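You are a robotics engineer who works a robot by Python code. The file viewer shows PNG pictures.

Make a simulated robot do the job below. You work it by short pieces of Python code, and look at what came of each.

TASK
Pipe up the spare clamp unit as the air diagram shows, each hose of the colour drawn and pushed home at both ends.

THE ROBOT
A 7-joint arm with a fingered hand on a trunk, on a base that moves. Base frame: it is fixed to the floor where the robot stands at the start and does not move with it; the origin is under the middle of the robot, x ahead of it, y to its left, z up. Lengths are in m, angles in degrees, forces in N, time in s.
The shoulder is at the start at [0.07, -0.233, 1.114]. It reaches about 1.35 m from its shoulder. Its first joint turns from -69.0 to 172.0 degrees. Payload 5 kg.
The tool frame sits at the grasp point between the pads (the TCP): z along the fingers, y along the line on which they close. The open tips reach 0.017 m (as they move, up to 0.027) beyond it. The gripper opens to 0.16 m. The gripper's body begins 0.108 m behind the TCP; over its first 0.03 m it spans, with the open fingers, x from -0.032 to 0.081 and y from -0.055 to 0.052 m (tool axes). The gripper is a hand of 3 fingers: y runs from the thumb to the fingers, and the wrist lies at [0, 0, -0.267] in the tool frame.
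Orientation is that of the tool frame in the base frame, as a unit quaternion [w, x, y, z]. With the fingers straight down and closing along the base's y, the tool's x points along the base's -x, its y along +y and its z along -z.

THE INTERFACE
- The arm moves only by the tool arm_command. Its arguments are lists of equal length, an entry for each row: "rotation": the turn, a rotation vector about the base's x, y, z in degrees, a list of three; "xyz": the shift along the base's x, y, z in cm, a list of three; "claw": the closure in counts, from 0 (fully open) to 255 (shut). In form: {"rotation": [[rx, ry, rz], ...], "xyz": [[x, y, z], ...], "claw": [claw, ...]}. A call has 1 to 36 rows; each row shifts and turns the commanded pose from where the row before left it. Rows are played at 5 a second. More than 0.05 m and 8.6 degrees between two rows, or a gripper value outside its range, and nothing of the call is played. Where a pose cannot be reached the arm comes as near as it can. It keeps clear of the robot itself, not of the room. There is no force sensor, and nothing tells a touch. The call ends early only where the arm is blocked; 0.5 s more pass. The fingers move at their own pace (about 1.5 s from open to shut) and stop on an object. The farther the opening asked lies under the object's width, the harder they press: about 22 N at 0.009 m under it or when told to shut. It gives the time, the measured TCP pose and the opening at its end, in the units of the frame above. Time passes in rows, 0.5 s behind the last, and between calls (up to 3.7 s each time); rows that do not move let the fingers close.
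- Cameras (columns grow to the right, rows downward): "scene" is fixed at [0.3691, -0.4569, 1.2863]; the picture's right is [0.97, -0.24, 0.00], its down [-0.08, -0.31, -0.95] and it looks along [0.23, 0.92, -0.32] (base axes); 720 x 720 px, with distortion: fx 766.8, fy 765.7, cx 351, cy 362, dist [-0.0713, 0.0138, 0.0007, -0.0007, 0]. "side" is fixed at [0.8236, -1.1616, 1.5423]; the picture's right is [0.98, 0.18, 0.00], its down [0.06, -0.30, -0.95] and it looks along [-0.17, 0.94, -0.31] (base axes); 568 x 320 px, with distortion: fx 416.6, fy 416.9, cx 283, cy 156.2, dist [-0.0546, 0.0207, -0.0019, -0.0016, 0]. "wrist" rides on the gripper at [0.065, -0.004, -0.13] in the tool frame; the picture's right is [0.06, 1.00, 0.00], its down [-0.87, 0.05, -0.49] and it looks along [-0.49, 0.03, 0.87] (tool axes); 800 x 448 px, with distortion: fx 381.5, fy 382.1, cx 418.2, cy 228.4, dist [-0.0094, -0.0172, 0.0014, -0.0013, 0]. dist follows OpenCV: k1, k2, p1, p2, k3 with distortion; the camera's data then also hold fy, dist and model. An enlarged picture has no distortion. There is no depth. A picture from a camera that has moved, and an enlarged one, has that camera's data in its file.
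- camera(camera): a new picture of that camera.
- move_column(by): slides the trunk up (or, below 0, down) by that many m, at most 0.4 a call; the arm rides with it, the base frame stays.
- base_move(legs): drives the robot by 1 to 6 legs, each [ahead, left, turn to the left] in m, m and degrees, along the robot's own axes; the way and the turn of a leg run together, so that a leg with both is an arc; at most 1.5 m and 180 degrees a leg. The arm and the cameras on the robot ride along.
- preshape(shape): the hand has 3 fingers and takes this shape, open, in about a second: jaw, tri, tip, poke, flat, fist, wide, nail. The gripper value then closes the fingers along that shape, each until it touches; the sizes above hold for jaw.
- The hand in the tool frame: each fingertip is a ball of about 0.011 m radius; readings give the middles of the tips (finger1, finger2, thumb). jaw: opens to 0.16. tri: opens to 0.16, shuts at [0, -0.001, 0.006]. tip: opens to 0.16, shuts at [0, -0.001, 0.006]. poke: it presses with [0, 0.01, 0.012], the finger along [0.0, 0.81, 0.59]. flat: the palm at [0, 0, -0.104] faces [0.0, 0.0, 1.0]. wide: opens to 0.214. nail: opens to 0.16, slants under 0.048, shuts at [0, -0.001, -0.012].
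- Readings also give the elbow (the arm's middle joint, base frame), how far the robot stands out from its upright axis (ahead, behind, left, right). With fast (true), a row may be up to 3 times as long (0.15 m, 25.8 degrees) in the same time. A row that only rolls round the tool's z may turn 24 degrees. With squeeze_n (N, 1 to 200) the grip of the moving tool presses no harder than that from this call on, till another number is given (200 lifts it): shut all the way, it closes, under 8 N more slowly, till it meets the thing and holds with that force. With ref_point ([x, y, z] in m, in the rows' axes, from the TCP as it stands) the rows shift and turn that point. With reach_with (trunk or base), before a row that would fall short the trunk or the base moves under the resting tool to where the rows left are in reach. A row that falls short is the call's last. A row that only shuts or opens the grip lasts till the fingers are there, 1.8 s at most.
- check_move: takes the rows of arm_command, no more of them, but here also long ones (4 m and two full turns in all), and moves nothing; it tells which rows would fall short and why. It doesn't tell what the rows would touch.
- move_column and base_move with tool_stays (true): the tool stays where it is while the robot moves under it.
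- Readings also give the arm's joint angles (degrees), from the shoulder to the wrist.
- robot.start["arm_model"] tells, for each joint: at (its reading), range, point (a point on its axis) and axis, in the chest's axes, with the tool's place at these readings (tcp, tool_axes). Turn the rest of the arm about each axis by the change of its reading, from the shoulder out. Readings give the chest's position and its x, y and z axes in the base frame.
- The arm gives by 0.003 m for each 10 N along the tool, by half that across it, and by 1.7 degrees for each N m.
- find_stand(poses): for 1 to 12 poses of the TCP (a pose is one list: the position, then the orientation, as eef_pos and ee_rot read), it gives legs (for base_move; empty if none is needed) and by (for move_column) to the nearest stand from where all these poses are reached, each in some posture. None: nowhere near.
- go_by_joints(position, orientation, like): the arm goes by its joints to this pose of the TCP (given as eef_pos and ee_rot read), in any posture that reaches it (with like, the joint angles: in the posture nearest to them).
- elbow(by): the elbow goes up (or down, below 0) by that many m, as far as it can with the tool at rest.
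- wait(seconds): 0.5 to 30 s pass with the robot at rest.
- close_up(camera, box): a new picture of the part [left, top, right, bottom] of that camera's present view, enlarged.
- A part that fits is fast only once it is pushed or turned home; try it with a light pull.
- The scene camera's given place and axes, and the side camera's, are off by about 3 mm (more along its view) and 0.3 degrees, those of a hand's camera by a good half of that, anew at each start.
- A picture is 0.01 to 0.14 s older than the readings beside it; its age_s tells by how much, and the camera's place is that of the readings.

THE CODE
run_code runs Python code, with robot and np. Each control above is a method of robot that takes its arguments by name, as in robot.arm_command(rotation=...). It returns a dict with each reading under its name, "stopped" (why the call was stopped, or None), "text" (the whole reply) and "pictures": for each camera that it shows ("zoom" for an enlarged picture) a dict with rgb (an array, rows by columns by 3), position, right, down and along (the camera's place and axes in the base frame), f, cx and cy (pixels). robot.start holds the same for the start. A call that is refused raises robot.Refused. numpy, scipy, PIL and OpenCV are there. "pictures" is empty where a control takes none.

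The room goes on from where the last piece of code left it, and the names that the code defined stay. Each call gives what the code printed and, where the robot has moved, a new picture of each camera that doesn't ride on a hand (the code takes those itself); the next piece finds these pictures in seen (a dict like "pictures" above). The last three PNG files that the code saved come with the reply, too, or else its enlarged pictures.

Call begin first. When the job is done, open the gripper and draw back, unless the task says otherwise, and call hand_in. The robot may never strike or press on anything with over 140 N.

Request:
begin()

```text
The code runs in /workdir/runs/start0.
time: 0.0
eef_pos: [0.4171, 0.414, 1.1102]
ee_rot: [-0.001, -0.001, 1.0, 0.0]
gripper_width: 0.16
shape: jaw
fingertips: [[0.0151, 0.0905, 0.0072], [-0.0151, 0.0896, 0.0068], [-0.0002, -0.0915, 0.0046]]
joint angles: [131.5, -18.2, -82.3, 88.3, -83.7, 39.2, 111.5]
elbow: [0.4566, -0.022, 1.4654]
trunk travel left (down, up): [-0.504, 0.436]
robot x, y, heading: [-0.0021, -0.0012, -0.1]
stands out: [0.559, 0.28, 0.516, 0.32]
chest position: [0.0035, 0.0004, 1.1133]
chest axes: [[1.0, 0.0, -0.0034], [0.0, 1.0, -0.0004], [0.0034, 0.0004, 1.0]]
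at 0 s; pictures: scene, side
```

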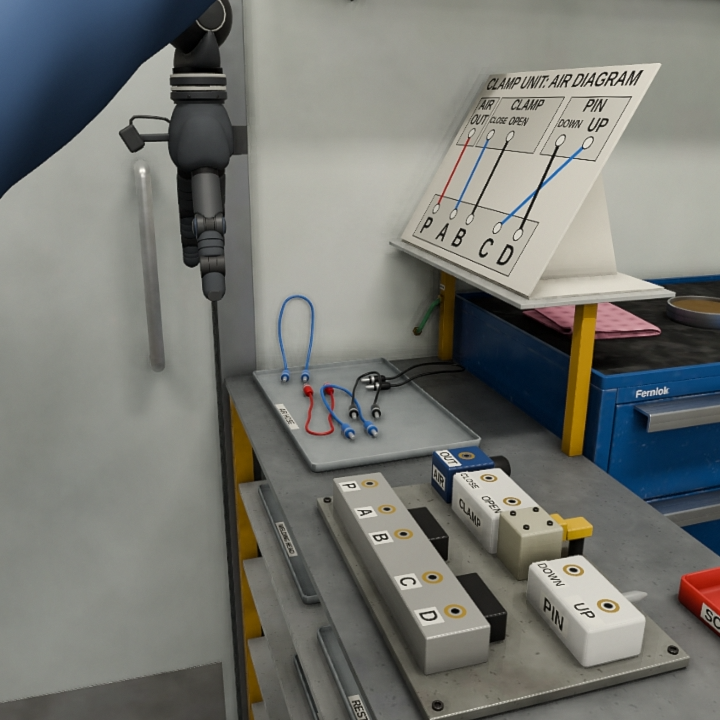

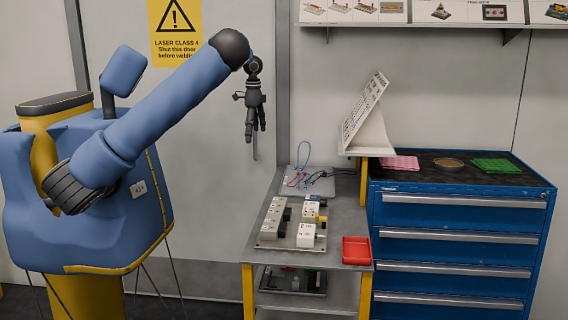

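```python
import numpy as np, cv2, json
from PIL import Image
def save(p,name):
    Image.fromarray(p['rgb'] if isinstance(p,dict) else p).save(name)
print(robot.start.keys())
print(robot.start['arm_model'])
r=robot.close_up(camera='scene',box=[390,50,670,330]); save(r['pictures']['zoom'],'a.png')
print({k:v for k,v in r['pictures']['zoom'].items() if k!='rgb'}, r['pictures']['zoom']['rgb'].shape)
r=robot.close_up(camera='scene',box=[250,270,490,490]); save(r['pictures']['zoom'],'b.png')
r=robot.close_up(camera='scene',box=[310,400,700,720]); save(r['pictures']['zoom'],'c.png')
print(r['text'])
```

```text
dict_keys(['stopped', 'text', 'time', 'eef_pos', 'ee_rot', 'gripper_width', 'shape', 'fingertips', 'joint angles', 'elbow', 'trunk travel left (down, up)', 'robot x, y, heading', 'stands out', 'chest position', 'chest axes', 'pictures', 'arm_model'])
{'at': [131.54, -18.17, -82.29, 88.31, -83.69, 39.15, 111.49], 'range': [[-66.0, 170.0], [-23.0, 147.0], [-147.0, 147.0], [2.0, 144.0], [-84.0, 84.0], [-115.0, 115.0], [-172.0, 172.0]], 'point': [[0.0662, -0.1457, 0.0007], [0.0662, -0.2337, 0.0007], [0.1857, -0.1812, 0.1072], [0.4524, -0.0232, 0.352], [0.3526, 0.3906, 0.3392], [0.4084, 0.4125, 0.2665], [0.4087, 0.4125, 0.2115]], 'axis': [[0.0, -1.0, -0.0004], [0.6657, 0.0003, -0.7462], [0.709, 0.3116, 0.6326], [-0.6285, -0.1278, 0.7673], [0.7181, 0.2837, 0.6355], [-0.3662, 0.9305, -0.0016], [0.0055, 0.0004, -1.0]], 'slides': [False, False, False, False, False, False, False], 'tcp': [0.4099, 0.4126, -0.0002], 'tool_axes': [[-1.0, 0.0001, -0.0055], [0.0001, 1.0, 0.0004], [0.0055, 0.0004, -1.0]]}
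{'position': array([ 0.3691, -0.4569,  1.2863]), 'right': array([ 0.9707, -0.2402,  0.    ]), 'down': array([-0.0765, -0.3092, -0.9479]), 'along': array([ 0.2277,  0.9202, -0.3185]), 'f': 1912.9, 'cx': -97.1, 'cy': 799.9, 'age_s': 0.025} (720, 720, 3)
1.79 times; it has an f, cx and cy of its own
at 0 s; pictures: a.png, b.png, c.png
```

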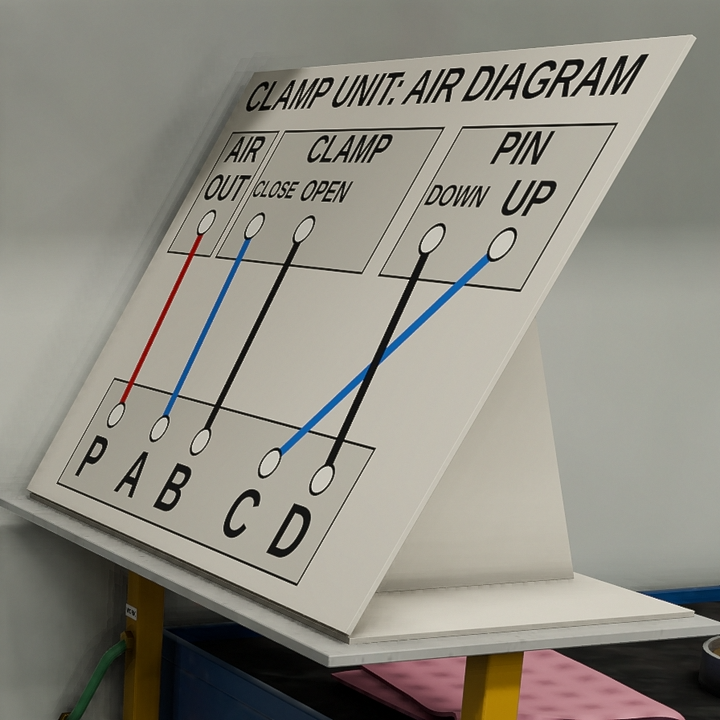

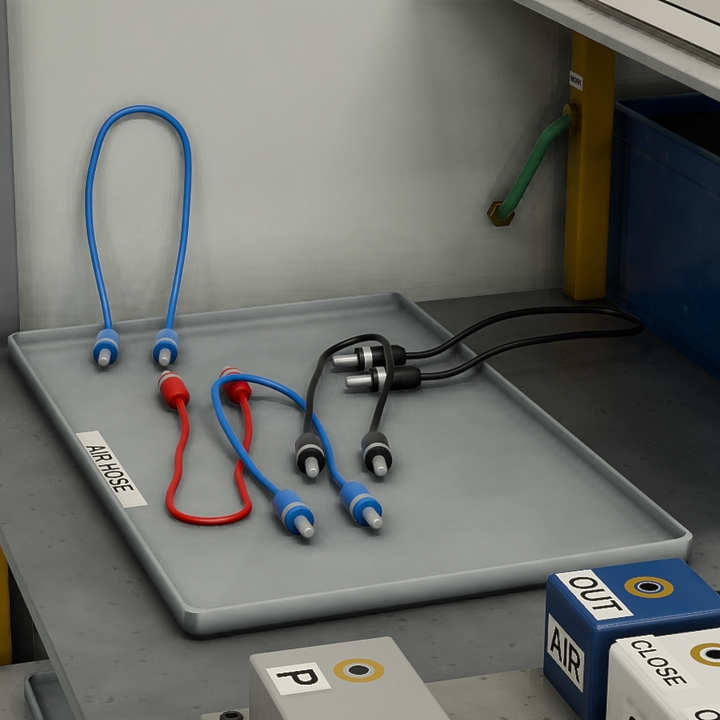

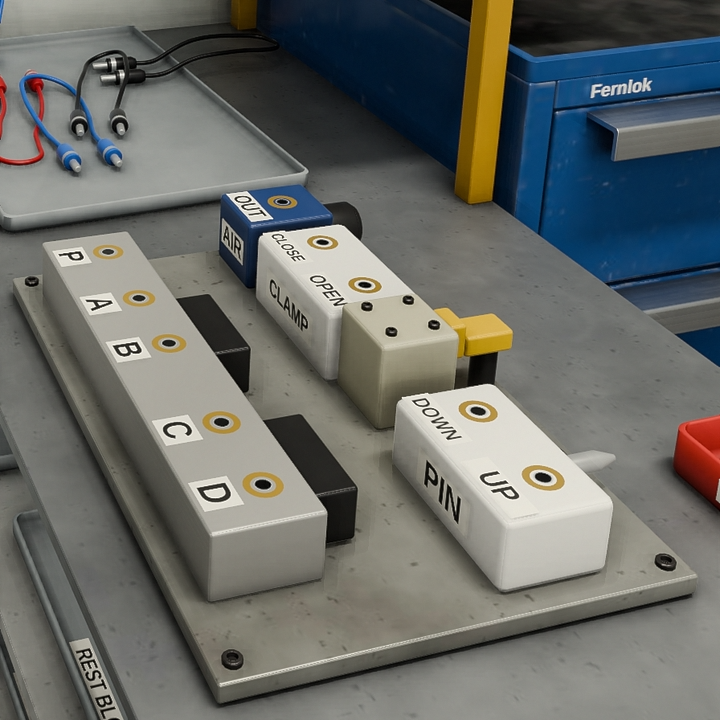

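```python
r=robot.camera(camera='wrist'); save(r['pictures']['wrist'],'a.png')
print({k:v for k,v in r['pictures']['wrist'].items() if k!='rgb'})
r=robot.close_up(camera='side',box=[230,120,400,290]); save(r['pictures']['zoom'],'b.png')
r=robot.close_up(camera='scene',box=[270,335,410,455]); save(r['pictures']['zoom'],'c.png')
for k in robot.start['pictures']: print(k,{kk:v for kk,v in robot.start['pictures'][k].items() if kk!='rgb'})
```

```text
{'position': array([0.3526, 0.4081, 1.2398]), 'right': array([-6.290e-02,  9.981e-01, -8.000e-04]), 'down': array([0.8694, 0.0551, 0.491 ]), 'along': array([ 0.4901,  0.0302, -0.8711]), 'f': 381.5, 'cx': 418.2, 'cy': 228.4, 'fy': 382.1, 'dist': array([-0.0094, -0.0172,  0.0014, -0.0013,  0.    ]), 'model': 'radial', 'age_s': 0.024}
scene {'position': array([ 0.3691, -0.4569,  1.2863]), 'right': array([ 0.9707, -0.2402,  0.    ]), 'down': array([-0.0765, -0.3092, -0.9479]), 'along': array([ 0.2277,  0.9202, -0.3185]), 'f': 766.8, 'cx': 351.0, 'cy': 362.0, 'fy': 765.7, 'dist': array([-0.0713,  0.0138,  0.0007, -0.0007,  0.    ]), 'model': 'radial', 'age_s': 0.025}
wrist {'position': array([0.3526, 0.4081, 1.2398]), 'right': array([-6.290e-02,  9.981e-01, -8.000e-04]), 'down': array([0.8694, 0.0551, 0.491 ]), 'along': array([ 0.4901,  0.0302, -0.8711]), 'f': 381.5, 'cx': 418.2, 'cy': 228.4, 'fy': 382.1, 'dist': array([-0.0094, -0.0172,  0.0014, -0.0013,  0.    ]), 'model': 'radial', 'age_s': 0.024}
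side {'position': array([ 0.8236, -1.1616,  1.5423]), 'right': array([0.9833, 0.1819, 0.    ]), 'down': array([ 0.0559, -0.3024, -0.9515]), 'along': array([-0.1731,  0.9357, -0.3075]), 'f': 416.6, 'cx': 283.0, 'cy': 156.2, 'fy': 416.9, 'dist': array([-0.0546,  0.0207, -0.0019, -0.0016,  0.    ]), 'model': 'radial', 'age_s': 0.027}
at 0 s; pictures: a.png, b.png, c.png
```

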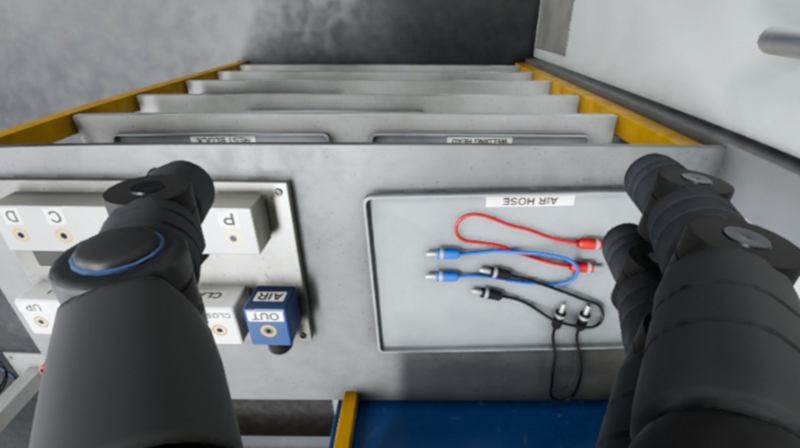

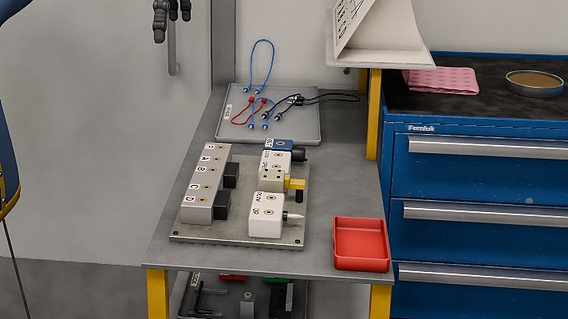

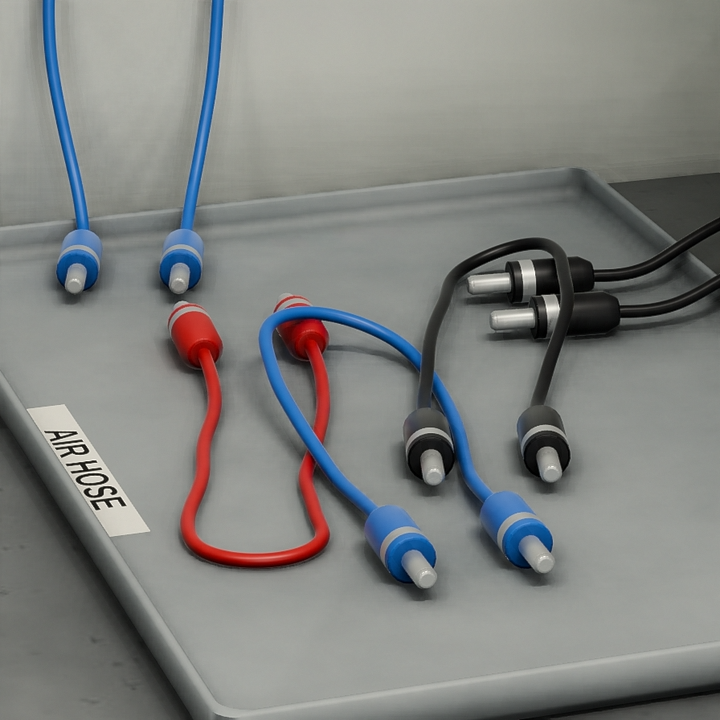

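```python
from scipy.spatial.transform import Rotation as Rot
from scipy.optimize import least_squares
np.set_printoptions(precision=4,suppress=True,linewidth=160)
def Kd(p):
    K=np.array([[p['f'],0,p['cx']],[0,p.get('fy',p['f']),p['cy']],[0,0,1.]])
    d=np.array(p.get('dist',np.zeros(5)),float)
    return K,d
def Rc(p):
    M=np.array([p['right'],p['down'],p['along']],float)
    U,S,Vt=np.linalg.svd(M); return U@Vt
def ray(p,uv):
    K,d=Kd(p)
    n=cv2.undistortPoints(np.array([[uv]],float),K,d)[0,0]
    v=Rc(p).T@np.array([n[0],n[1],1.]); return np.array(p['position'],float),v/np.linalg.norm(v)
def proj(p,X):
    K,d=Kd(p); X=np.atleast_2d(np.array(X,float))
    Xc=(X-p['position'])@Rc(p).T
    uv=cv2.projectPoints(Xc,np.zeros(3),np.zeros(3),K,d)[0][:,0]
    return uv if len(uv)>1 else uv[0]
def tri(*obs):
    A=np.zeros((3,3));b=np.zeros(3);rs=[]
    for p,uv in obs:
        o,v=ray(p,uv);M=np.eye(3)-np.outer(v,v);A+=M;b+=M@o;rs.append((o,M))
    X=np.linalg.solve(A,b)
    return X,np.array([np.linalg.norm(M@(X-o)) for o,M in rs])
def onz(p,uv,z):
    o,v=ray(p,uv); return o+v*(z-o[2])/v[2]
S0=robot.start['pictures']['scene'];W0=robot.start['pictures']['wrist'];D0=robot.start['pictures']['side']
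for n,a,b in [('P',(372,483),(233,238)),('OUT',(465,455),(268,331)),('CLOSE',(488,477),(220,330)),('C',(431,577),(64,236)),('D',(454,611),(21,236)),('UP',(608,605),(42,322)),
  ('blue1tip',(353,437),(427,254)),('blue2tip',(377,434),(425,277)),('trayc1',(314,467),(366,198)),('trayc2',(480,439),(380,350))]:
    print(n,*tri((S0,a),(W0,b)))
```

```text
P [0.5617 0.2342 0.9111] [0.0013 0.0013]
OUT [0.6757 0.2577 0.9203] [0.0003 0.0003]
CLOSE [0.679  0.2027 0.9197] [0.0001 0.0001]
C [0.5673 0.0604 0.9113] [0.001 0.001]
D [0.5698 0.0125 0.9114] [0.0014 0.0014]
UP [ 0.6892 -0.0141  0.9128] [0.0005 0.0005]
blue1tip [0.5916 0.433  0.8743] [0.0005 0.0005]
blue2tip [0.624 0.433 0.875] [0.0007 0.0007]
trayc1 [0.5261 0.3634 0.8724] [0.0001 0.0001]
trayc2 [0.7476 0.3816 0.8762] [0.0012 0.0012]
at 0 s; pictures: none, as the robot has not moved
```

```python
r=robot.close_up(camera='side',box=[260,60,420,220]); Z1=r['pictures']['zoom']; save(Z1,'a.png')
r=robot.close_up(camera='wrist',box=[400,170,660,420]); Z2=r['pictures']['zoom']; save(Z2,'b.png')
print(Z1['rgb'].shape,Z2['rgb'].shape)
for n,uv in [('trayfarL',(253,371)),('trayfarR',(383,358)),('tablefarL',(226,378)),]:
    print(n,onz(S0,uv,0.875),onz(S0,uv,0.86))
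print('leg near',onz(S0,(572,455),0.86),'leg far',onz(S0,(445,361),0.86))
```

```text
(319, 568, 3) (448, 800, 3)
trayfarL [0.4971 0.725  0.875 ] [0.5018 0.7681 0.86  ]
trayfarR [0.7214 0.7391 0.875 ] [0.7343 0.7827 0.86  ]
tablefarL [0.4513 0.7015 0.875 ] [0.4543 0.7438 0.86  ]
leg near [0.86   0.3406 0.86  ] leg far [0.8353 0.7405 0.86  ]
at 0 s; pictures: a.png, b.png
```

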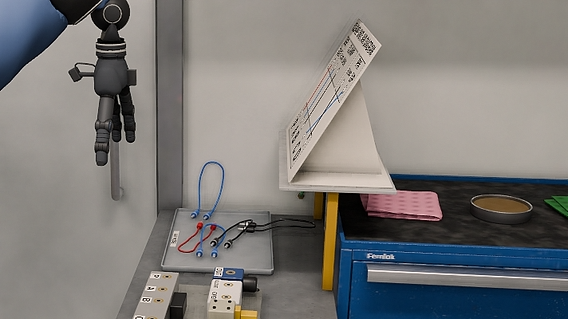

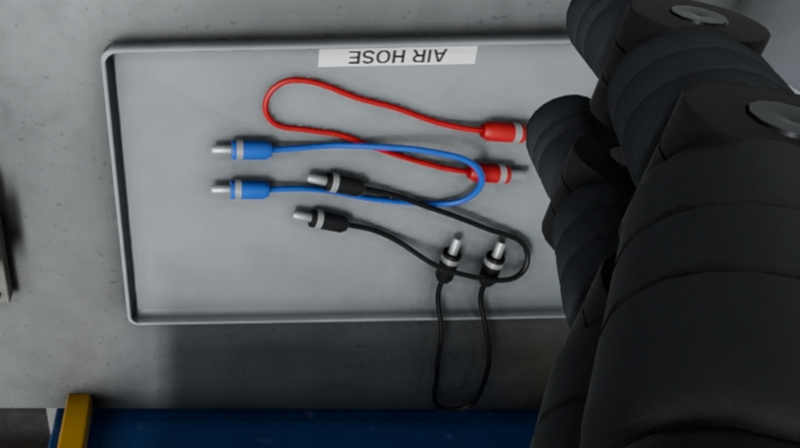

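```python
import time
st=dict(robot.start); claw=0
def q2R(q): return Rot.from_quat([q[1],q[2],q[3],q[0]])
def R2q(R):
    q=R.as_quat(); return [q[3],q[0],q[1],q[2]]
def upd(r):
    global st
    for k,v in r.items():
        if k not in('pictures',): st[k]=v
    if r.get('stopped'): print('STOPPED',r['stopped'])
    return r
def pose(): return np.array(st['eef_pos'],float),q2R(st['ee_rot'])
def grip(c,sq=None,n=1):
    global claw
    claw=c
    kw={} if sq is None else {'squeeze_n':sq}
    return upd(robot.arm_command(rotation=[[0,0,0]]*n,xyz=[[0,0,0]]*n,claw=[c]*n,**kw))
def cam(c): return robot.camera(camera=c)['pictures'][c]
def zoom(c,box): return robot.close_up(camera=c,box=[int(round(b)) for b in box])['pictures']['zoom']
def tile(ims,name,cols=None):
    ims=[i['rgb'] if isinstance(i,dict) else i for i in ims]
    cols=cols or len(ims); h=max(i.shape[0] for i in ims); w=max(i.shape[1] for i in ims)
    rows=(len(ims)+cols-1)//cols
    out=np.zeros((rows*h,cols*w,3),np.uint8)
    for k,i in enumerate(ims):
        out[(k//cols)*h:(k//cols)*h+i.shape[0],(k%cols)*w:(k%cols)*w+i.shape[1]]=i
    save(out,name)
ims=[];ims2=[]
for sh in ['jaw','tri','tip','nail']:
    upd(robot.preshape(shape=sh))
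    for c in [200,225,255]:
        r=grip(c); print(sh,c,r['gripper_width'],r['fingertips'])
        if c==225:
            ims.append(cam('wrist')); ims2.append(zoom('scene',[110,120,310,340]))
    grip(0)
tile(ims,'a.png',2); tile(ims2,'b.png',2)
print(r['text'])
```

```text
jaw 200 0.0346 [[0.015, 0.0281, 0.0065], [-0.0152, 0.028, 0.0061], [-0.0004, -0.0294, 0.0053]]
jaw 225 0.0183 [[0.015, 0.019, 0.0062], [-0.0153, 0.0188, 0.0056], [0.0, -0.0195, 0.0053]]
jaw 255 0.0 [[0.0156, 0.0049, 0.0055], [-0.0157, 0.0053, 0.0054], [0.0001, -0.0038, 0.0032]]
tri 200 0.0355 [[0.0155, 0.0274, 0.0056], [-0.0147, 0.0267, 0.0055], [-0.0001, -0.0288, 0.0037]]
tri 225 0.0183 [[0.0153, 0.018, 0.005], [-0.0149, 0.0179, 0.006], [0.0002, -0.0185, 0.0039]]
tri 255 0.0003 [[0.015, 0.0073, 0.0044], [-0.0154, 0.007, 0.0048], [0.0004, -0.0052, 0.0032]]
tip 200 0.035 [[0.0149, 0.0272, 0.0057], [-0.0153, 0.026, 0.006], [0.0002, -0.0288, 0.0039]]
tip 225 0.018 [[0.0144, 0.0191, 0.0059], [-0.0142, 0.0191, 0.0062], [-0.0002, -0.0208, 0.0049]]
tip 255 0.0 [[0.015, 0.0059, 0.0049], [-0.0156, 0.0047, 0.0054], [0.0005, -0.0053, 0.0013]]
nail 200 0.034 [[0.0144, 0.0268, -0.0111], [-0.0151, 0.0275, -0.0102], [0.0002, -0.0298, -0.0124]]
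nail 225 0.0197 [[0.015, 0.0199, -0.0125], [-0.015, 0.0201, -0.013], [0.0006, -0.0222, -0.0128]]
nail 255 0.0003 [[0.015, 0.005, -0.0132], [-0.0152, 0.0044, -0.0138], [-0.0003, -0.0056, -0.0146]]
time: 29.4
eef_pos: [0.4165, 0.414, 1.1103]
ee_rot: [-0.001, -0.001, 1.0, 0.0]
gripper_width: 0.0003
shape: nail
fingertips: [[0.015, 0.005, -0.0132], [-0.0152, 0.0044, -0.0138], [-0.0003, -0.0056, -0.0146]]
joint angles: [131.6, -18.2, -82.2, 88.3, -83.8, 39.2, 111.5]
elbow: [0.4566, -0.022, 1.4654]
joints allow a turn about the tool's z of: [60.0, -10.0]
trunk travel left (down, up): [-0.504, 0.436]
robot x, y, heading: [-0.0021, -0.0012, -0.1]
stands out: [0.559, 0.28, 0.486, 0.32]
chest position: [0.0035, 0.0004, 1.1133]
chest axes: [[1.0, 0.0, -0.0034], [0.0, 1.0, -0.0004], [0.0034, 0.0004, 1.0]]
at 31 s; pictures: scene, side, a.png, b.png
```

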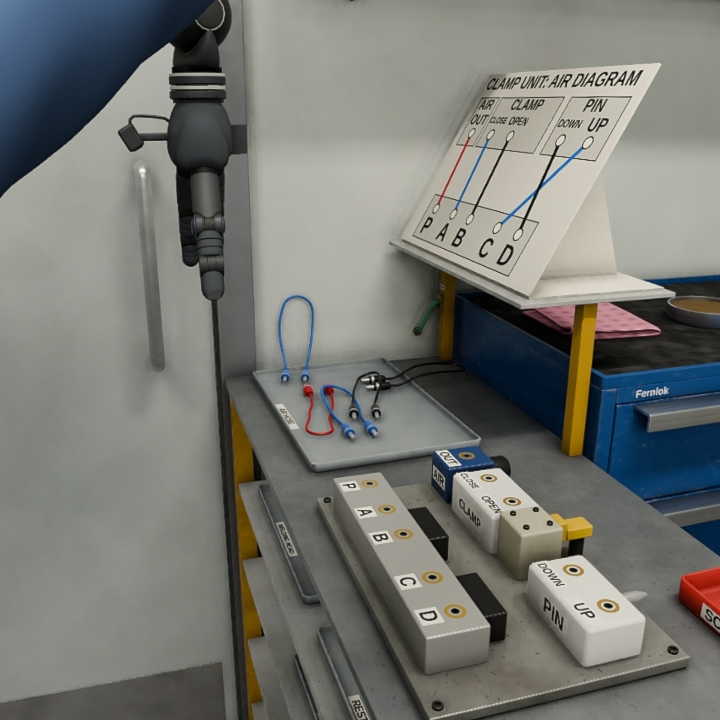

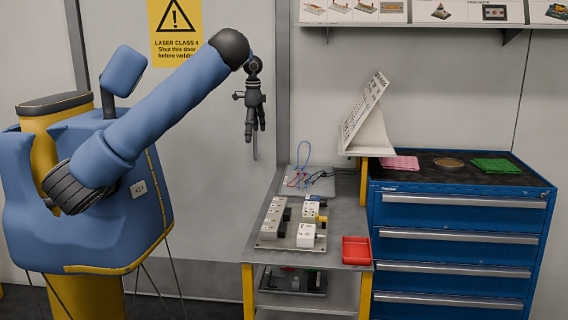

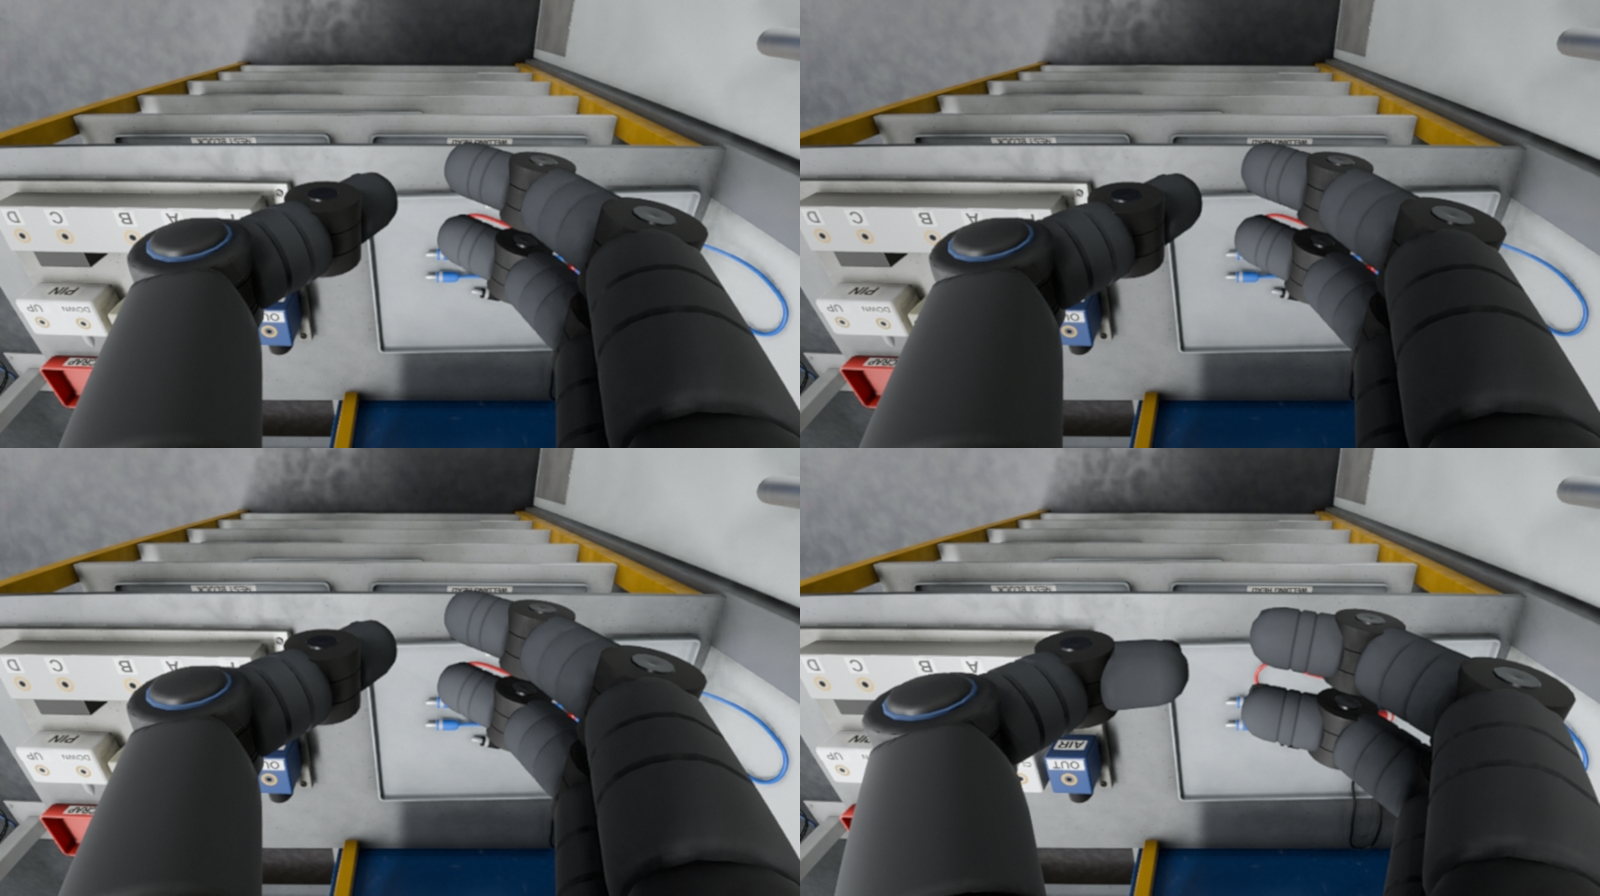

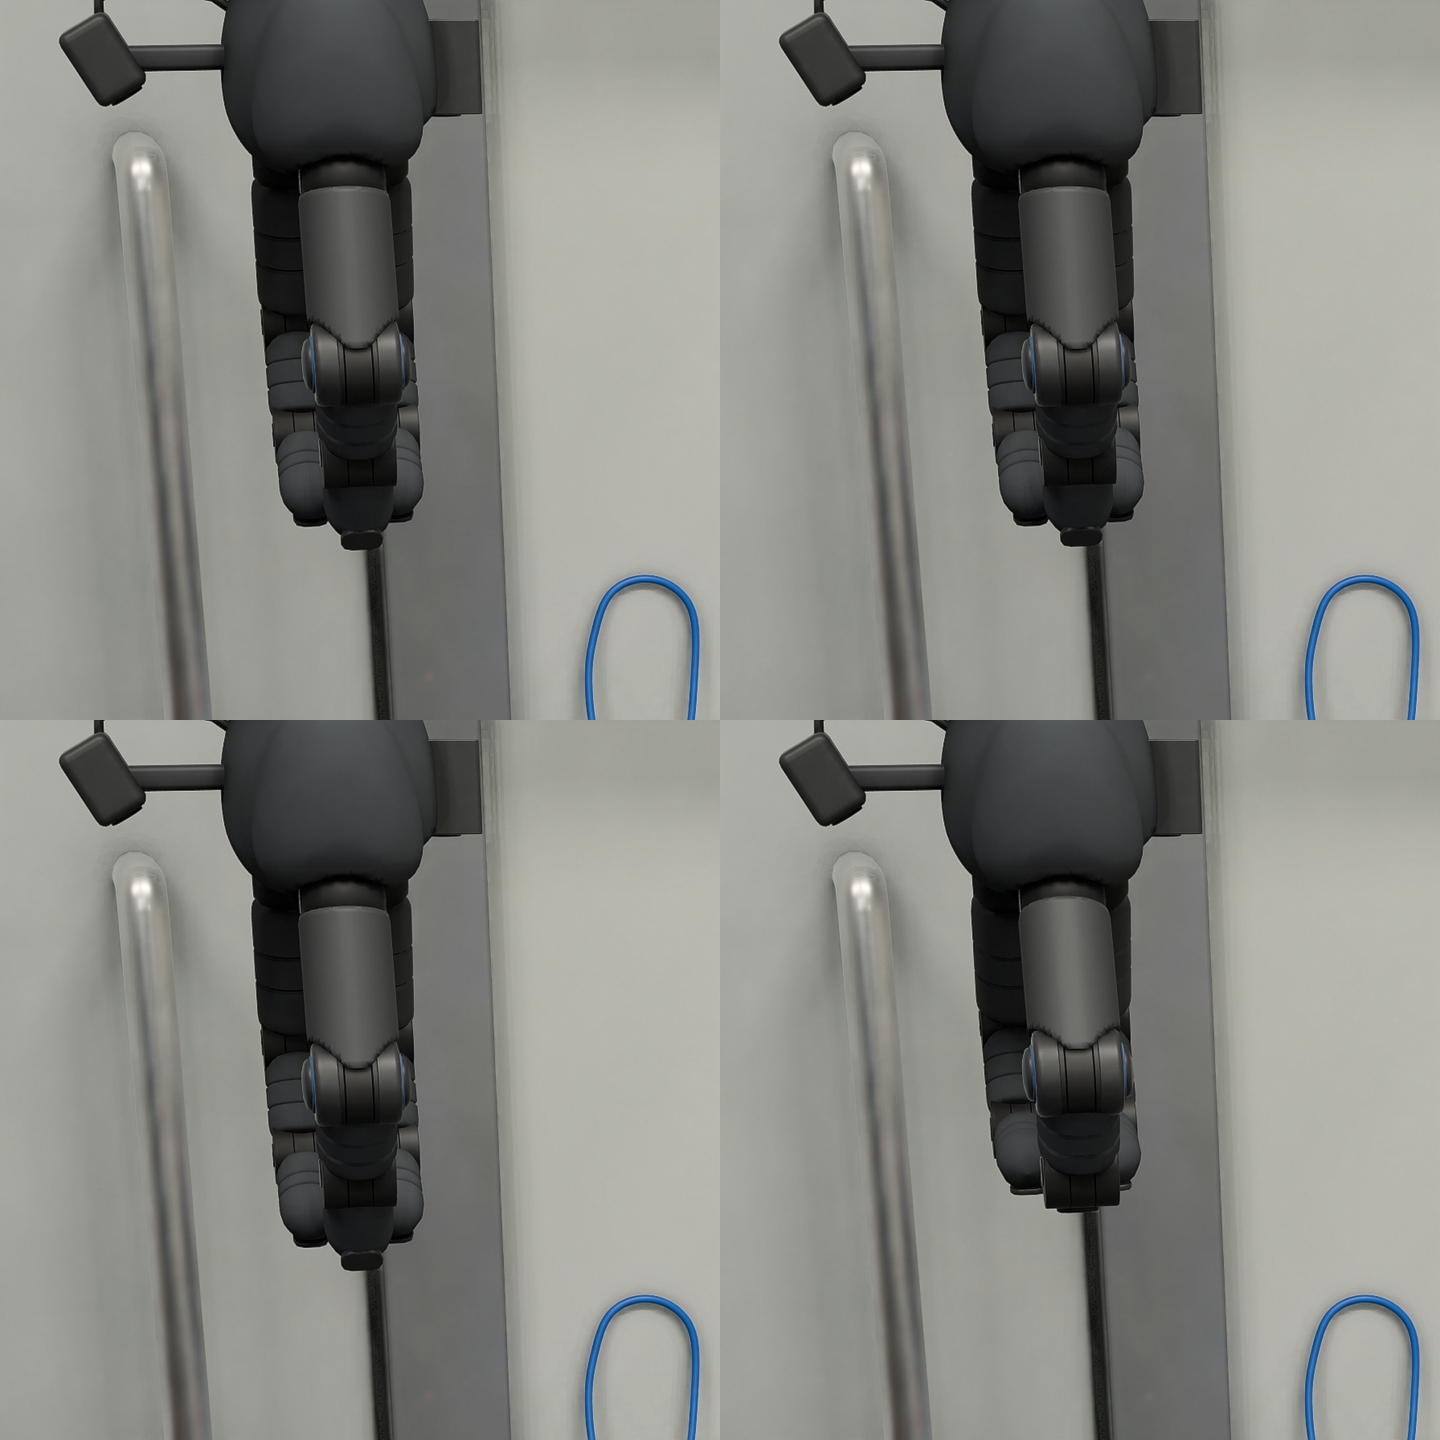

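```python
upd(robot.preshape(shape='jaw'))
AM=robot.start['arm_model']
AT=np.array(AM['at']);RNG=np.array(AM['range']);PT=np.array(AM['point']);AX=np.array(AM['axis']);AX/=np.linalg.norm(AX,axis=1)[:,None]
T0=np.array(AM['tcp']);RT0=Rot.from_matrix(np.array(AM['tool_axes']).T).as_matrix()
def rod(a,t):
    K=np.array([[0,-a[2],a[1]],[a[2],0,-a[0]],[-a[1],a[0],0]]);return np.eye(3)+np.sin(t)*K+(1-np.cos(t))*K@K
def fk_chest(q):
    R=np.eye(3);t=np.zeros(3);pts=[];axs=[]
    for i in range(7):
        pts.append(R@PT[i]+t);axs.append(R@AX[i])
        Ri=rod(AX[i],np.radians(q[i]-AT[i]));ti=PT[i]-Ri@PT[i]
        t=R@ti+t;R=R@Ri
    return R@T0+t,R@RT0,np.array(pts),np.array(axs)
def chest(): return np.array(st['chest position']),np.array(st['chest axes']).T
def fk(q,ch=None):
    c,C=ch or chest(); p,R,pts,axs=fk_chest(q); return C@p+c,C@R,pts@C.T+c,axs@C.T
print(fk(st['joint angles'])[:3])
za=zoom('scene',[300,370,420,490]); 
zb=zoom('wrist',[400,215,533,290])
save(za,'a.png');save(zb,'b.png')
zc=zoom('scene',[370,520,490,640]); save(zc,'c.png')
print(za['f'],zb['f'],zc['f'])
```

```text
(array([0.4124, 0.4134, 1.1123]), array([[-1.    , -0.0009,  0.0019],
       [-0.0009,  1.    ,  0.0004],
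       [-0.0019,  0.0004, -1.    ]]), array([[ 0.0697, -0.1453,  1.1138],
       [ 0.0697, -0.2333,  1.1139],
       [ 0.1894, -0.1807,  1.22  ],
       [ 0.4566, -0.0224,  1.4641],
       [ 0.3563,  0.3913,  1.4518],
       [ 0.4118,  0.4133,  1.379 ],
       [ 0.4119,  0.4133,  1.324 ]]))
4582.8 2278.2 4493.5
at 32 s; pictures: scene, side, a.png, b.png, c.png
```

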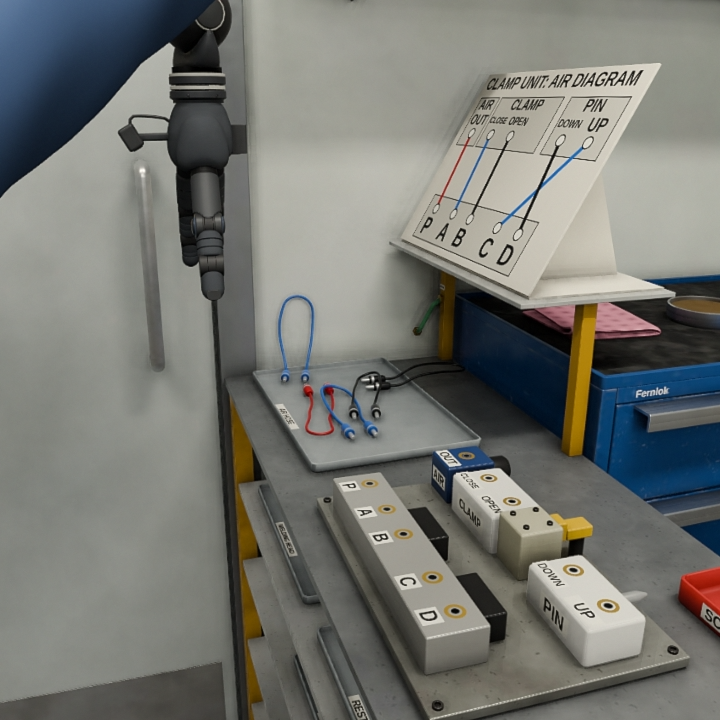

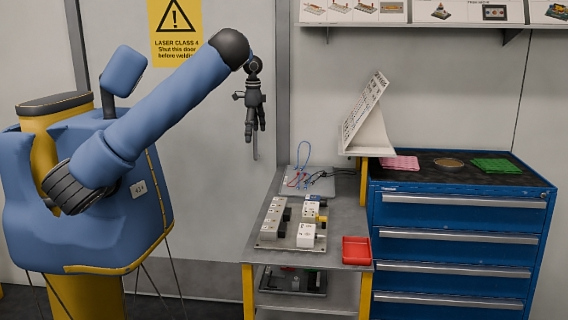

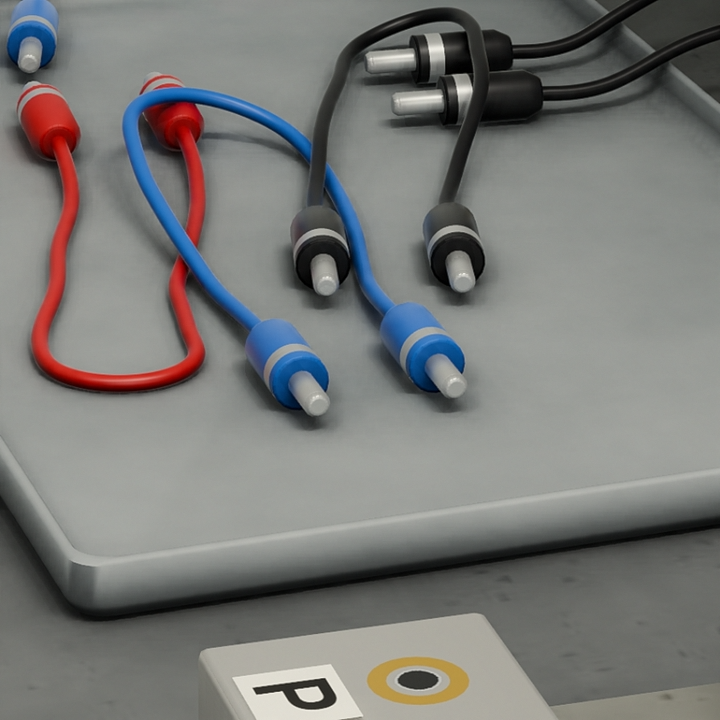

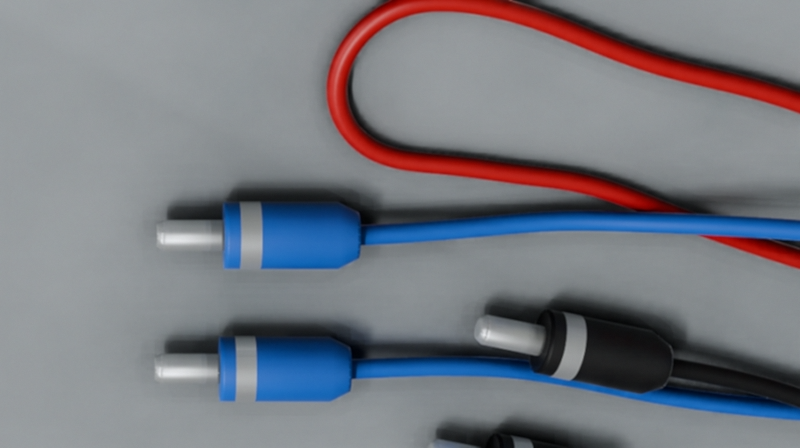

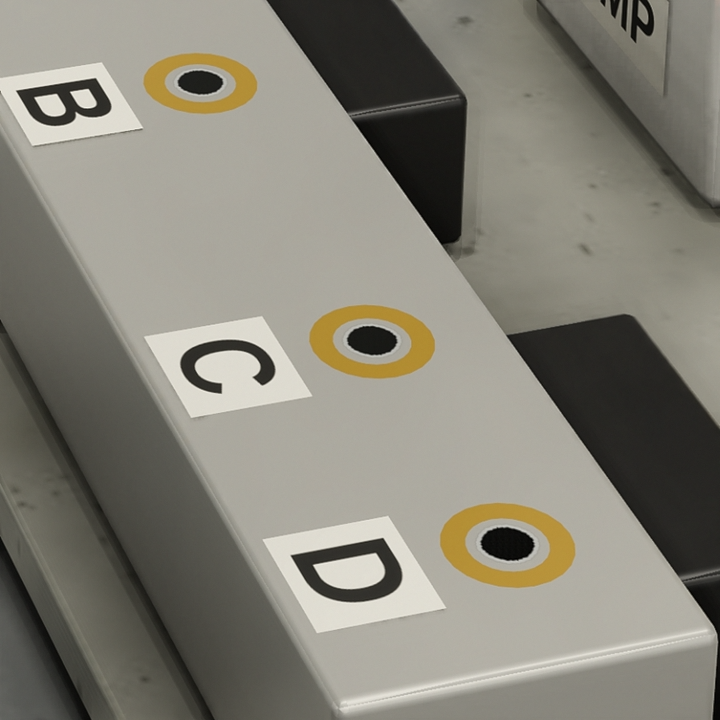

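```python
def mkR(z,x):
    z=np.array(z,float);z/=np.linalg.norm(z);x=np.array(x,float);x=x-z*(x@z);x/=np.linalg.norm(x)
    return Rot.from_matrix(np.array([x,np.cross(z,x),z]).T)
def ik(p,R,q0,ch=None,it=60,cen=0.3):
    q=np.array(q0,float);Rm=R.as_matrix();mid=RNG.mean(1);half=(RNG[:,1]-RNG[:,0])/2
    for k in range(it):
        P,RR,pts,axs=fk(q,ch)
        e=np.r_[p-P,0.3*Rot.from_matrix(Rm@RR.T).as_rotvec()]
        J=np.vstack([np.cross(axs,P-pts).T,0.3*axs.T])
        Ji=J.T@np.linalg.inv(J@J.T+1e-4*np.eye(6))
        s=(q-mid)/half
        g=-cen*s**5 if k<it-10 else 0*s
        dq=Ji@e+(np.eye(7)-Ji@J)@g
        m=np.abs(dq).max()
        if m>0.4:dq*=0.4/m
        q=np.clip(q+np.degrees(dq),RNG[:,0],RNG[:,1])
    P,RR,pts,axs=fk(q,ch)
    err=np.linalg.norm(np.r_[p-P,0.3*Rot.from_matrix(Rm@RR.T).as_rotvec()])
    return q,err,np.minimum(q-RNG[:,0],RNG[:,1]-q).min(),pts
rng=np.random.default_rng(0)
def iks(p,R,ch=None,n=10):
    out=[]
    for k in range(n):
        q0=st['joint angles'] if k==0 else rng.uniform(RNG[:,0],RNG[:,1])*0.8
        q,e,m,pts=ik(np.array(p,float),R,q0,ch)
        if e<0.002 and not any(np.abs(q-o[0]).max()<15 for o in out): out.append((q,m,pts[3]))
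    return sorted(out,key=lambda o:-o[1])
tests={'pick x=+y':([0.63,0.49,0.885],mkR([0,0,-1],[0,1,0])),
'pick x=-y':([0.58,0.6,0.885],mkR([0,0,-1],[0,-1,0])),
'pick x=+x':([0.68,0.6,0.885],mkR([0,0,-1],[1,0,0])),
'pick x=-x':([0.68,0.6,0.885],mkR([0,0,-1],[-1,0,0])),
'down x=+y port':([0.62,0.12,0.94],mkR([0,0,-1],[0,1,0])),
'down x=-y port':([0.62,0.12,0.94],mkR([0,0,-1],[0,-1,0])),
'hor +x':([0.57,0.12,0.94],mkR([1,0,0],[0,0,1])),
'hor +y':([0.62,0.12,0.94],mkR([0,1,0],[0,0,1])),
'45 +x':([0.62,0.12,0.94],mkR([1,0,-1],[0,0,1])),
'45 +y':([0.62,0.12,0.94],mkR([0,1,-1],[0,0,1])),
'45 -y':([0.62,0.12,0.94],mkR([0,-1,-1],[0,0,1])),
}
c0,C0=chest()
for off in [(0,0,0),(-0.1,0.2,0.2)]:
    print('off',off)
    for n,(p,R) in tests.items():
        o=iks(p,R,(c0+off,C0),n=8)
        print(n,[(np.round(q).astype(int).tolist(),round(m),np.round(e,2).tolist()) for q,m,e in o[:2]])
```

```text
off (0, 0, 0)
pick x=+y []
pick x=-y []
pick x=+x []
pick x=-x []
down x=+y port []
down x=-y port [([126, 9, -110, 110, -65, 29, 11], 19, [0.53, -0.29, 1.43])]
hor +x [([-6, -17, -62, 138, 65, -17, 31], 6, [0.03, -0.04, 0.59])]
hor +y [([32, 30, -30, 122, -50, 11, 150], 22, [0.36, -0.5, 0.71]), ([41, 40, -46, 122, -34, 14, 154], 18, [0.39, -0.57, 0.79])]
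45 +x [([136, -4, -115, 131, -70, -15, -47], 13, [0.47, -0.16, 1.5])]
45 +y []
45 -y []
off (-0.1, 0.2, 0.2)
pick x=+y [([111, -16, -131, 80, -46, 27, -170], 2, [0.47, 0.15, 1.48]), ([92, -8, -102, 74, -78, 6, 172], 0, [0.52, 0.09, 1.33])]
pick x=-y [([98, -21, -111, 68, -70, 16, 0], 2, [0.48, 0.2, 1.37])]
pick x=+x []
pick x=-x []
down x=+y port [([103, 28, -110, 107, -73, 7, 168], 4, [0.47, -0.26, 1.42])]
down x=-y port [([107, 26, -116, 107, -68, 9, -11], 16, [0.47, -0.25, 1.45])]
hor +x [([-8, 14, -39, 130, 45, -22, 77], 14, [-0.08, -0.15, 0.76])]
hor +y [([30, 44, -37, 97, -49, 40, 127], 35, [0.2, -0.41, 0.97])]
45 +x [([31, 30, -54, 130, 33, -99, 117], 14, [0.24, -0.29, 0.89]), ([19, 20, -34, 131, 2, -98, 128], 13, [0.17, -0.21, 0.82])]
45 +y [([66, 51, -71, 108, -59, 13, 145], 25, [0.32, -0.45, 1.17])]
45 -y [([113, -12, -141, 92, -82, 25, -6], 2, [0.48, 0.11, 1.5])]
at 32 s; pictures: none, as the robot has not moved
```

```python
t0=time.time()
for off in [(0,0,0.4),(0,0.3,0.4),(-0.1,0.3,0.4),(0.1,0.2,0.42)]:
    print('off',off)
    for n,(p,R) in tests.items():
        o=iks(p,R,(c0+off,C0),n=8)
        print('  ',n,[(np.round(q).astype(int).tolist(),round(m),np.round(e,2).tolist()) for q,m,e in o[:1]])
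print(time.time()-t0)
P=[list(p)+R2q(R) for n,(p,R) in tests.items() if n in('pick x=+y','pick x=-y','down x=+y port','down x=-y port','hor +x')]
print(robot.find_stand(poses=P)['text'])
```

```text
off (0, 0, 0.4)
   pick x=+y []
   pick x=-y []
   pick x=+x []
   pick x=-x []
   down x=+y port [([97, 1, -128, 102, -52, 0, -172], 0, [0.63, -0.22, 1.56])]
   down x=-y port [([87, 7, -114, 100, -67, -7, 2], 17, [0.63, -0.27, 1.47])]
   hor +x [([-14, 2, -54, 103, 52, 6, 81], 25, [-0.04, -0.22, 0.96])]
   hor +y [([22, 31, -51, 91, -38, 30, 113], 46, [0.28, -0.5, 1.06])]
   45 +x [([59, 15, -116, 114, 53, -98, 152], 17, [0.53, -0.35, 1.22])]
   45 +y [([42, 32, -64, 106, -57, -13, 138], 27, [0.41, -0.5, 1.16])]
   45 -y []
off (0, 0.3, 0.4)
   pick x=+y [([18, -7, -43, 94, 17, -113, 27], 2, [0.26, 0.16, 0.99])]
   pick x=-y [([79, -10, -111, 83, -70, -8, 4], 13, [0.6, 0.2, 1.4])]
   pick x=+x [([79, -11, -110, 69, -69, -4, -98], 12, [0.6, 0.21, 1.4])]
   pick x=-x [([78, -11, -109, 69, -71, -5, 81], 12, [0.6, 0.21, 1.39])]
   down x=+y port [([81, 40, -106, 114, -72, -15, 162], 10, [0.51, -0.27, 1.43])]
   down x=-y port [([85, 39, -111, 114, -69, -14, -17], 15, [0.52, -0.26, 1.46])]
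   hor +x [([-20, 29, -42, 117, 48, 0, 100], 27, [-0.07, -0.19, 1.03])]
   hor +y [([23, 52, -52, 87, -41, 54, 110], 43, [0.24, -0.36, 1.18])]
   45 +x [([-7, 27, -33, 129, 34, -69, 98], 15, [0.04, -0.17, 1.01])]
   45 +y [([44, 60, -68, 108, -50, 10, 127], 34, [0.3, -0.4, 1.3])]
   45 -y [([95, -3, -142, 100, -82, 4, 8], 2, [0.63, 0.12, 1.53])]
off (-0.1, 0.3, 0.4)
   pick x=+y [([73, 1, -99, 73, -77, -13, 162], 7, [0.51, 0.1, 1.35])]
   pick x=-y [([78, -11, -109, 69, -70, -5, -9], 12, [0.5, 0.21, 1.39])]
   pick x=+x [([78, -15, -110, 50, -70, 1, -112], 8, [0.49, 0.25, 1.39])]
   pick x=-x [([76, -15, -106, 49, -72, -2, 65], 8, [0.49, 0.24, 1.38])]
   down x=+y port [([82, 37, -105, 100, -72, -10, 153], 12, [0.44, -0.24, 1.44])]
   down x=-y port [([85, 36, -110, 100, -68, -8, -26], 16, [0.44, -0.23, 1.46])]
   hor +x [([-10, 28, -41, 111, 45, -6, 103], 33, [-0.09, -0.17, 1.01])]
   hor +y [([35, 46, -57, 73, -47, 59, 107], 37, [0.22, -0.31, 1.18])]
   45 +x [([74, 47, -114, 120, -25, -66, -140], 24, [0.36, -0.32, 1.38])]
   45 +y [([52, 53, -71, 95, -54, 15, 124], 30, [0.27, -0.36, 1.3])]
   45 -y [([93, -2, -141, 85, -84, 5, -6], 0, [0.53, 0.11, 1.52])]
off (0.1, 0.2, 0.42)
   pick x=+y [([86, -14, -123, 90, -58, -4, -166], 6, [0.7, 0.14, 1.47])]
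   pick x=-y [([13, -19, -55, 85, 1, -108, -123], 4, [0.31, 0.18, 1.03])]
   pick x=+x [([74, -20, -108, 66, -72, -9, -93], 3, [0.66, 0.2, 1.38])]
   pick x=-x [([73, -20, -107, 66, -73, -10, 87], 3, [0.66, 0.19, 1.37])]
   down x=+y port []
   down x=-y port [([83, 29, -115, 122, -68, -20, 0], 16, [0.67, -0.27, 1.46])]
   hor +x [([-33, 15, -37, 116, 39, 12, 88], 28, [-0.1, -0.15, 1.06])]
   hor +y [([16, 51, -55, 99, -30, 44, 113], 45, [0.29, -0.45, 1.18])]
   45 +x [([-20, 4, -35, 132, 59, -55, 55], 12, [0.0, -0.05, 1.0])]
   45 +y [([35, 56, -66, 119, -47, -4, 131], 25, [0.38, -0.48, 1.26])]
   45 -y [([92, -13, -140, 103, -82, 9, 21], 2, [0.71, 0.12, 1.53])]
10.775426387786865
legs: [[0.0, 0.15, 0.0]]
by: 0.2
at 32 s; pictures: scene, side
```

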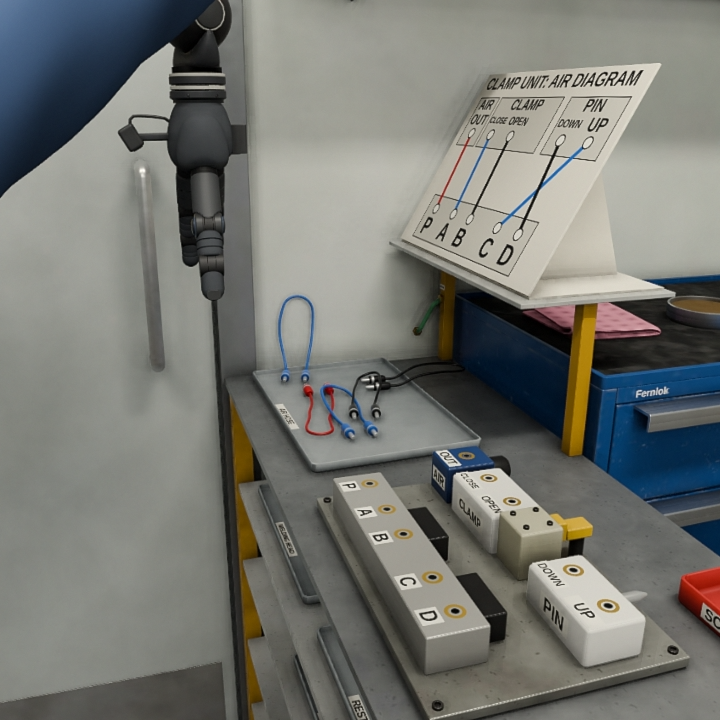

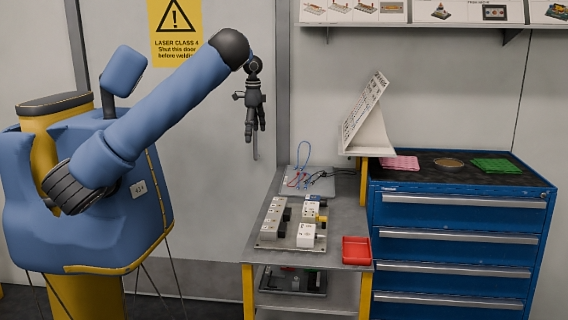

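```python
def chs(x,y,h,dz): 
    Rz=Rot.from_euler('z',h,degrees=True).as_matrix(); return (np.array([x,y,1.1133+dz]),Rz)
T2={'p+y':([0.63,0.49,0.885],mkR([0,0,-1],[0,1,0])),'p-y':([0.58,0.6,0.885],mkR([0,0,-1],[0,-1,0])),'p+x':([0.68,0.6,0.885],mkR([0,0,-1],[1,0,0])),
 'p-x':([0.56,0.69,0.885],mkR([0,0,-1],[-1,0,0])),
 'dD+y':([0.57,0.0,0.94],mkR([0,0,-1],[0,1,0])),'dO+y':([0.68,0.26,0.94],mkR([0,0,-1],[0,1,0])),'dD-y':([0.57,0.0,0.94],mkR([0,0,-1],[0,-1,0])),
 'h+x':([0.57,0.12,0.94],mkR([1,0,-.3],[0,0,1])),'h+y':([0.62,0.12,0.94],mkR([0,1,-.3],[0,0,1])),'45+x':([0.57,0.12,0.94],mkR([1,0,-1],[0,0,1]))}
seeds=[[78,10,-105,80,-70,-5,j7] for j7 in(-90,0,150)]+[[30,40,-55,90,-45,30,110],[10,30,-45,110,40,-40,100]]
print(list(T2))
for x,y,h in [(-0.1,0.3,0),(-0.2,0.3,0),(-0.1,0.15,20),(-0.2,0.15,20),(-0.2,0.3,15),(-0.2,0.1,35),(-0.25,0.25,30)]:
  for dz in (0.3,0.42):
    row=[]
    for n,(p,R) in T2.items():
        best=-1
        for s in seeds:
            q,e,m,pts=ik(np.array(p,float),R,s,chs(x,y,h,dz),it=40)
            if e<0.002 and m>best: best=m
        row.append(round(best))
    print((x,y,h,dz),row)
```

```text
['p+y', 'p-y', 'p+x', 'p-x', 'dD+y', 'dO+y', 'dD-y', 'h+x', 'h+y', '45+x']
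(-0.1, 0.3, 0, 0.3) [3, 12, 9, 3, 11, 10, 13, 16, 41, 13]
(-0.1, 0.3, 0, 0.42) [8, 12, 7, 3, 13, 11, 16, 28, 41, 21]
(-0.2, 0.3, 0, 0.3) [7, 9, -1, -1, 11, 10, 13, 25, 34, 23]
(-0.2, 0.3, 0, 0.42) [7, 8, -1, -1, 13, 11, 16, 35, 35, 31]
(-0.1, 0.15, 20, 0.3) [3, 15, 14, 10, 4, -1, 10, 13, 39, 8]
(-0.1, 0.15, 20, 0.42) [9, 15, 15, 8, 11, 6, 15, 26, 48, 19]
(-0.2, 0.15, 20, 0.3) [6, 13, 9, 5, 9, 8, 11, 21, 38, 18]
(-0.2, 0.15, 20, 0.42) [11, 14, 6, 4, 12, 10, 16, 33, 47, 27]
(-0.2, 0.3, 15, 0.3) [8, 16, 15, 14, 8, 10, 10, 19, 45, 17]
(-0.2, 0.3, 15, 0.42) [9, 16, 17, 14, 14, 11, 16, 31, 48, 25]
(-0.2, 0.1, 35, 0.3) [3, 14, 13, 12, 6, 6, 12, 17, 43, 14]
(-0.2, 0.1, 35, 0.42) [12, 16, 20, 14, 14, 10, 16, 29, 48, 22]
(-0.25, 0.25, 30, 0.3) [8, 15, 15, 14, 6, 8, 7, 19, 45, 17]
(-0.25, 0.25, 30, 0.42) [9, 17, 19, 15, 16, 11, 18, 31, 45, 25]
at 32 s; pictures: none, as the robot has not moved
```

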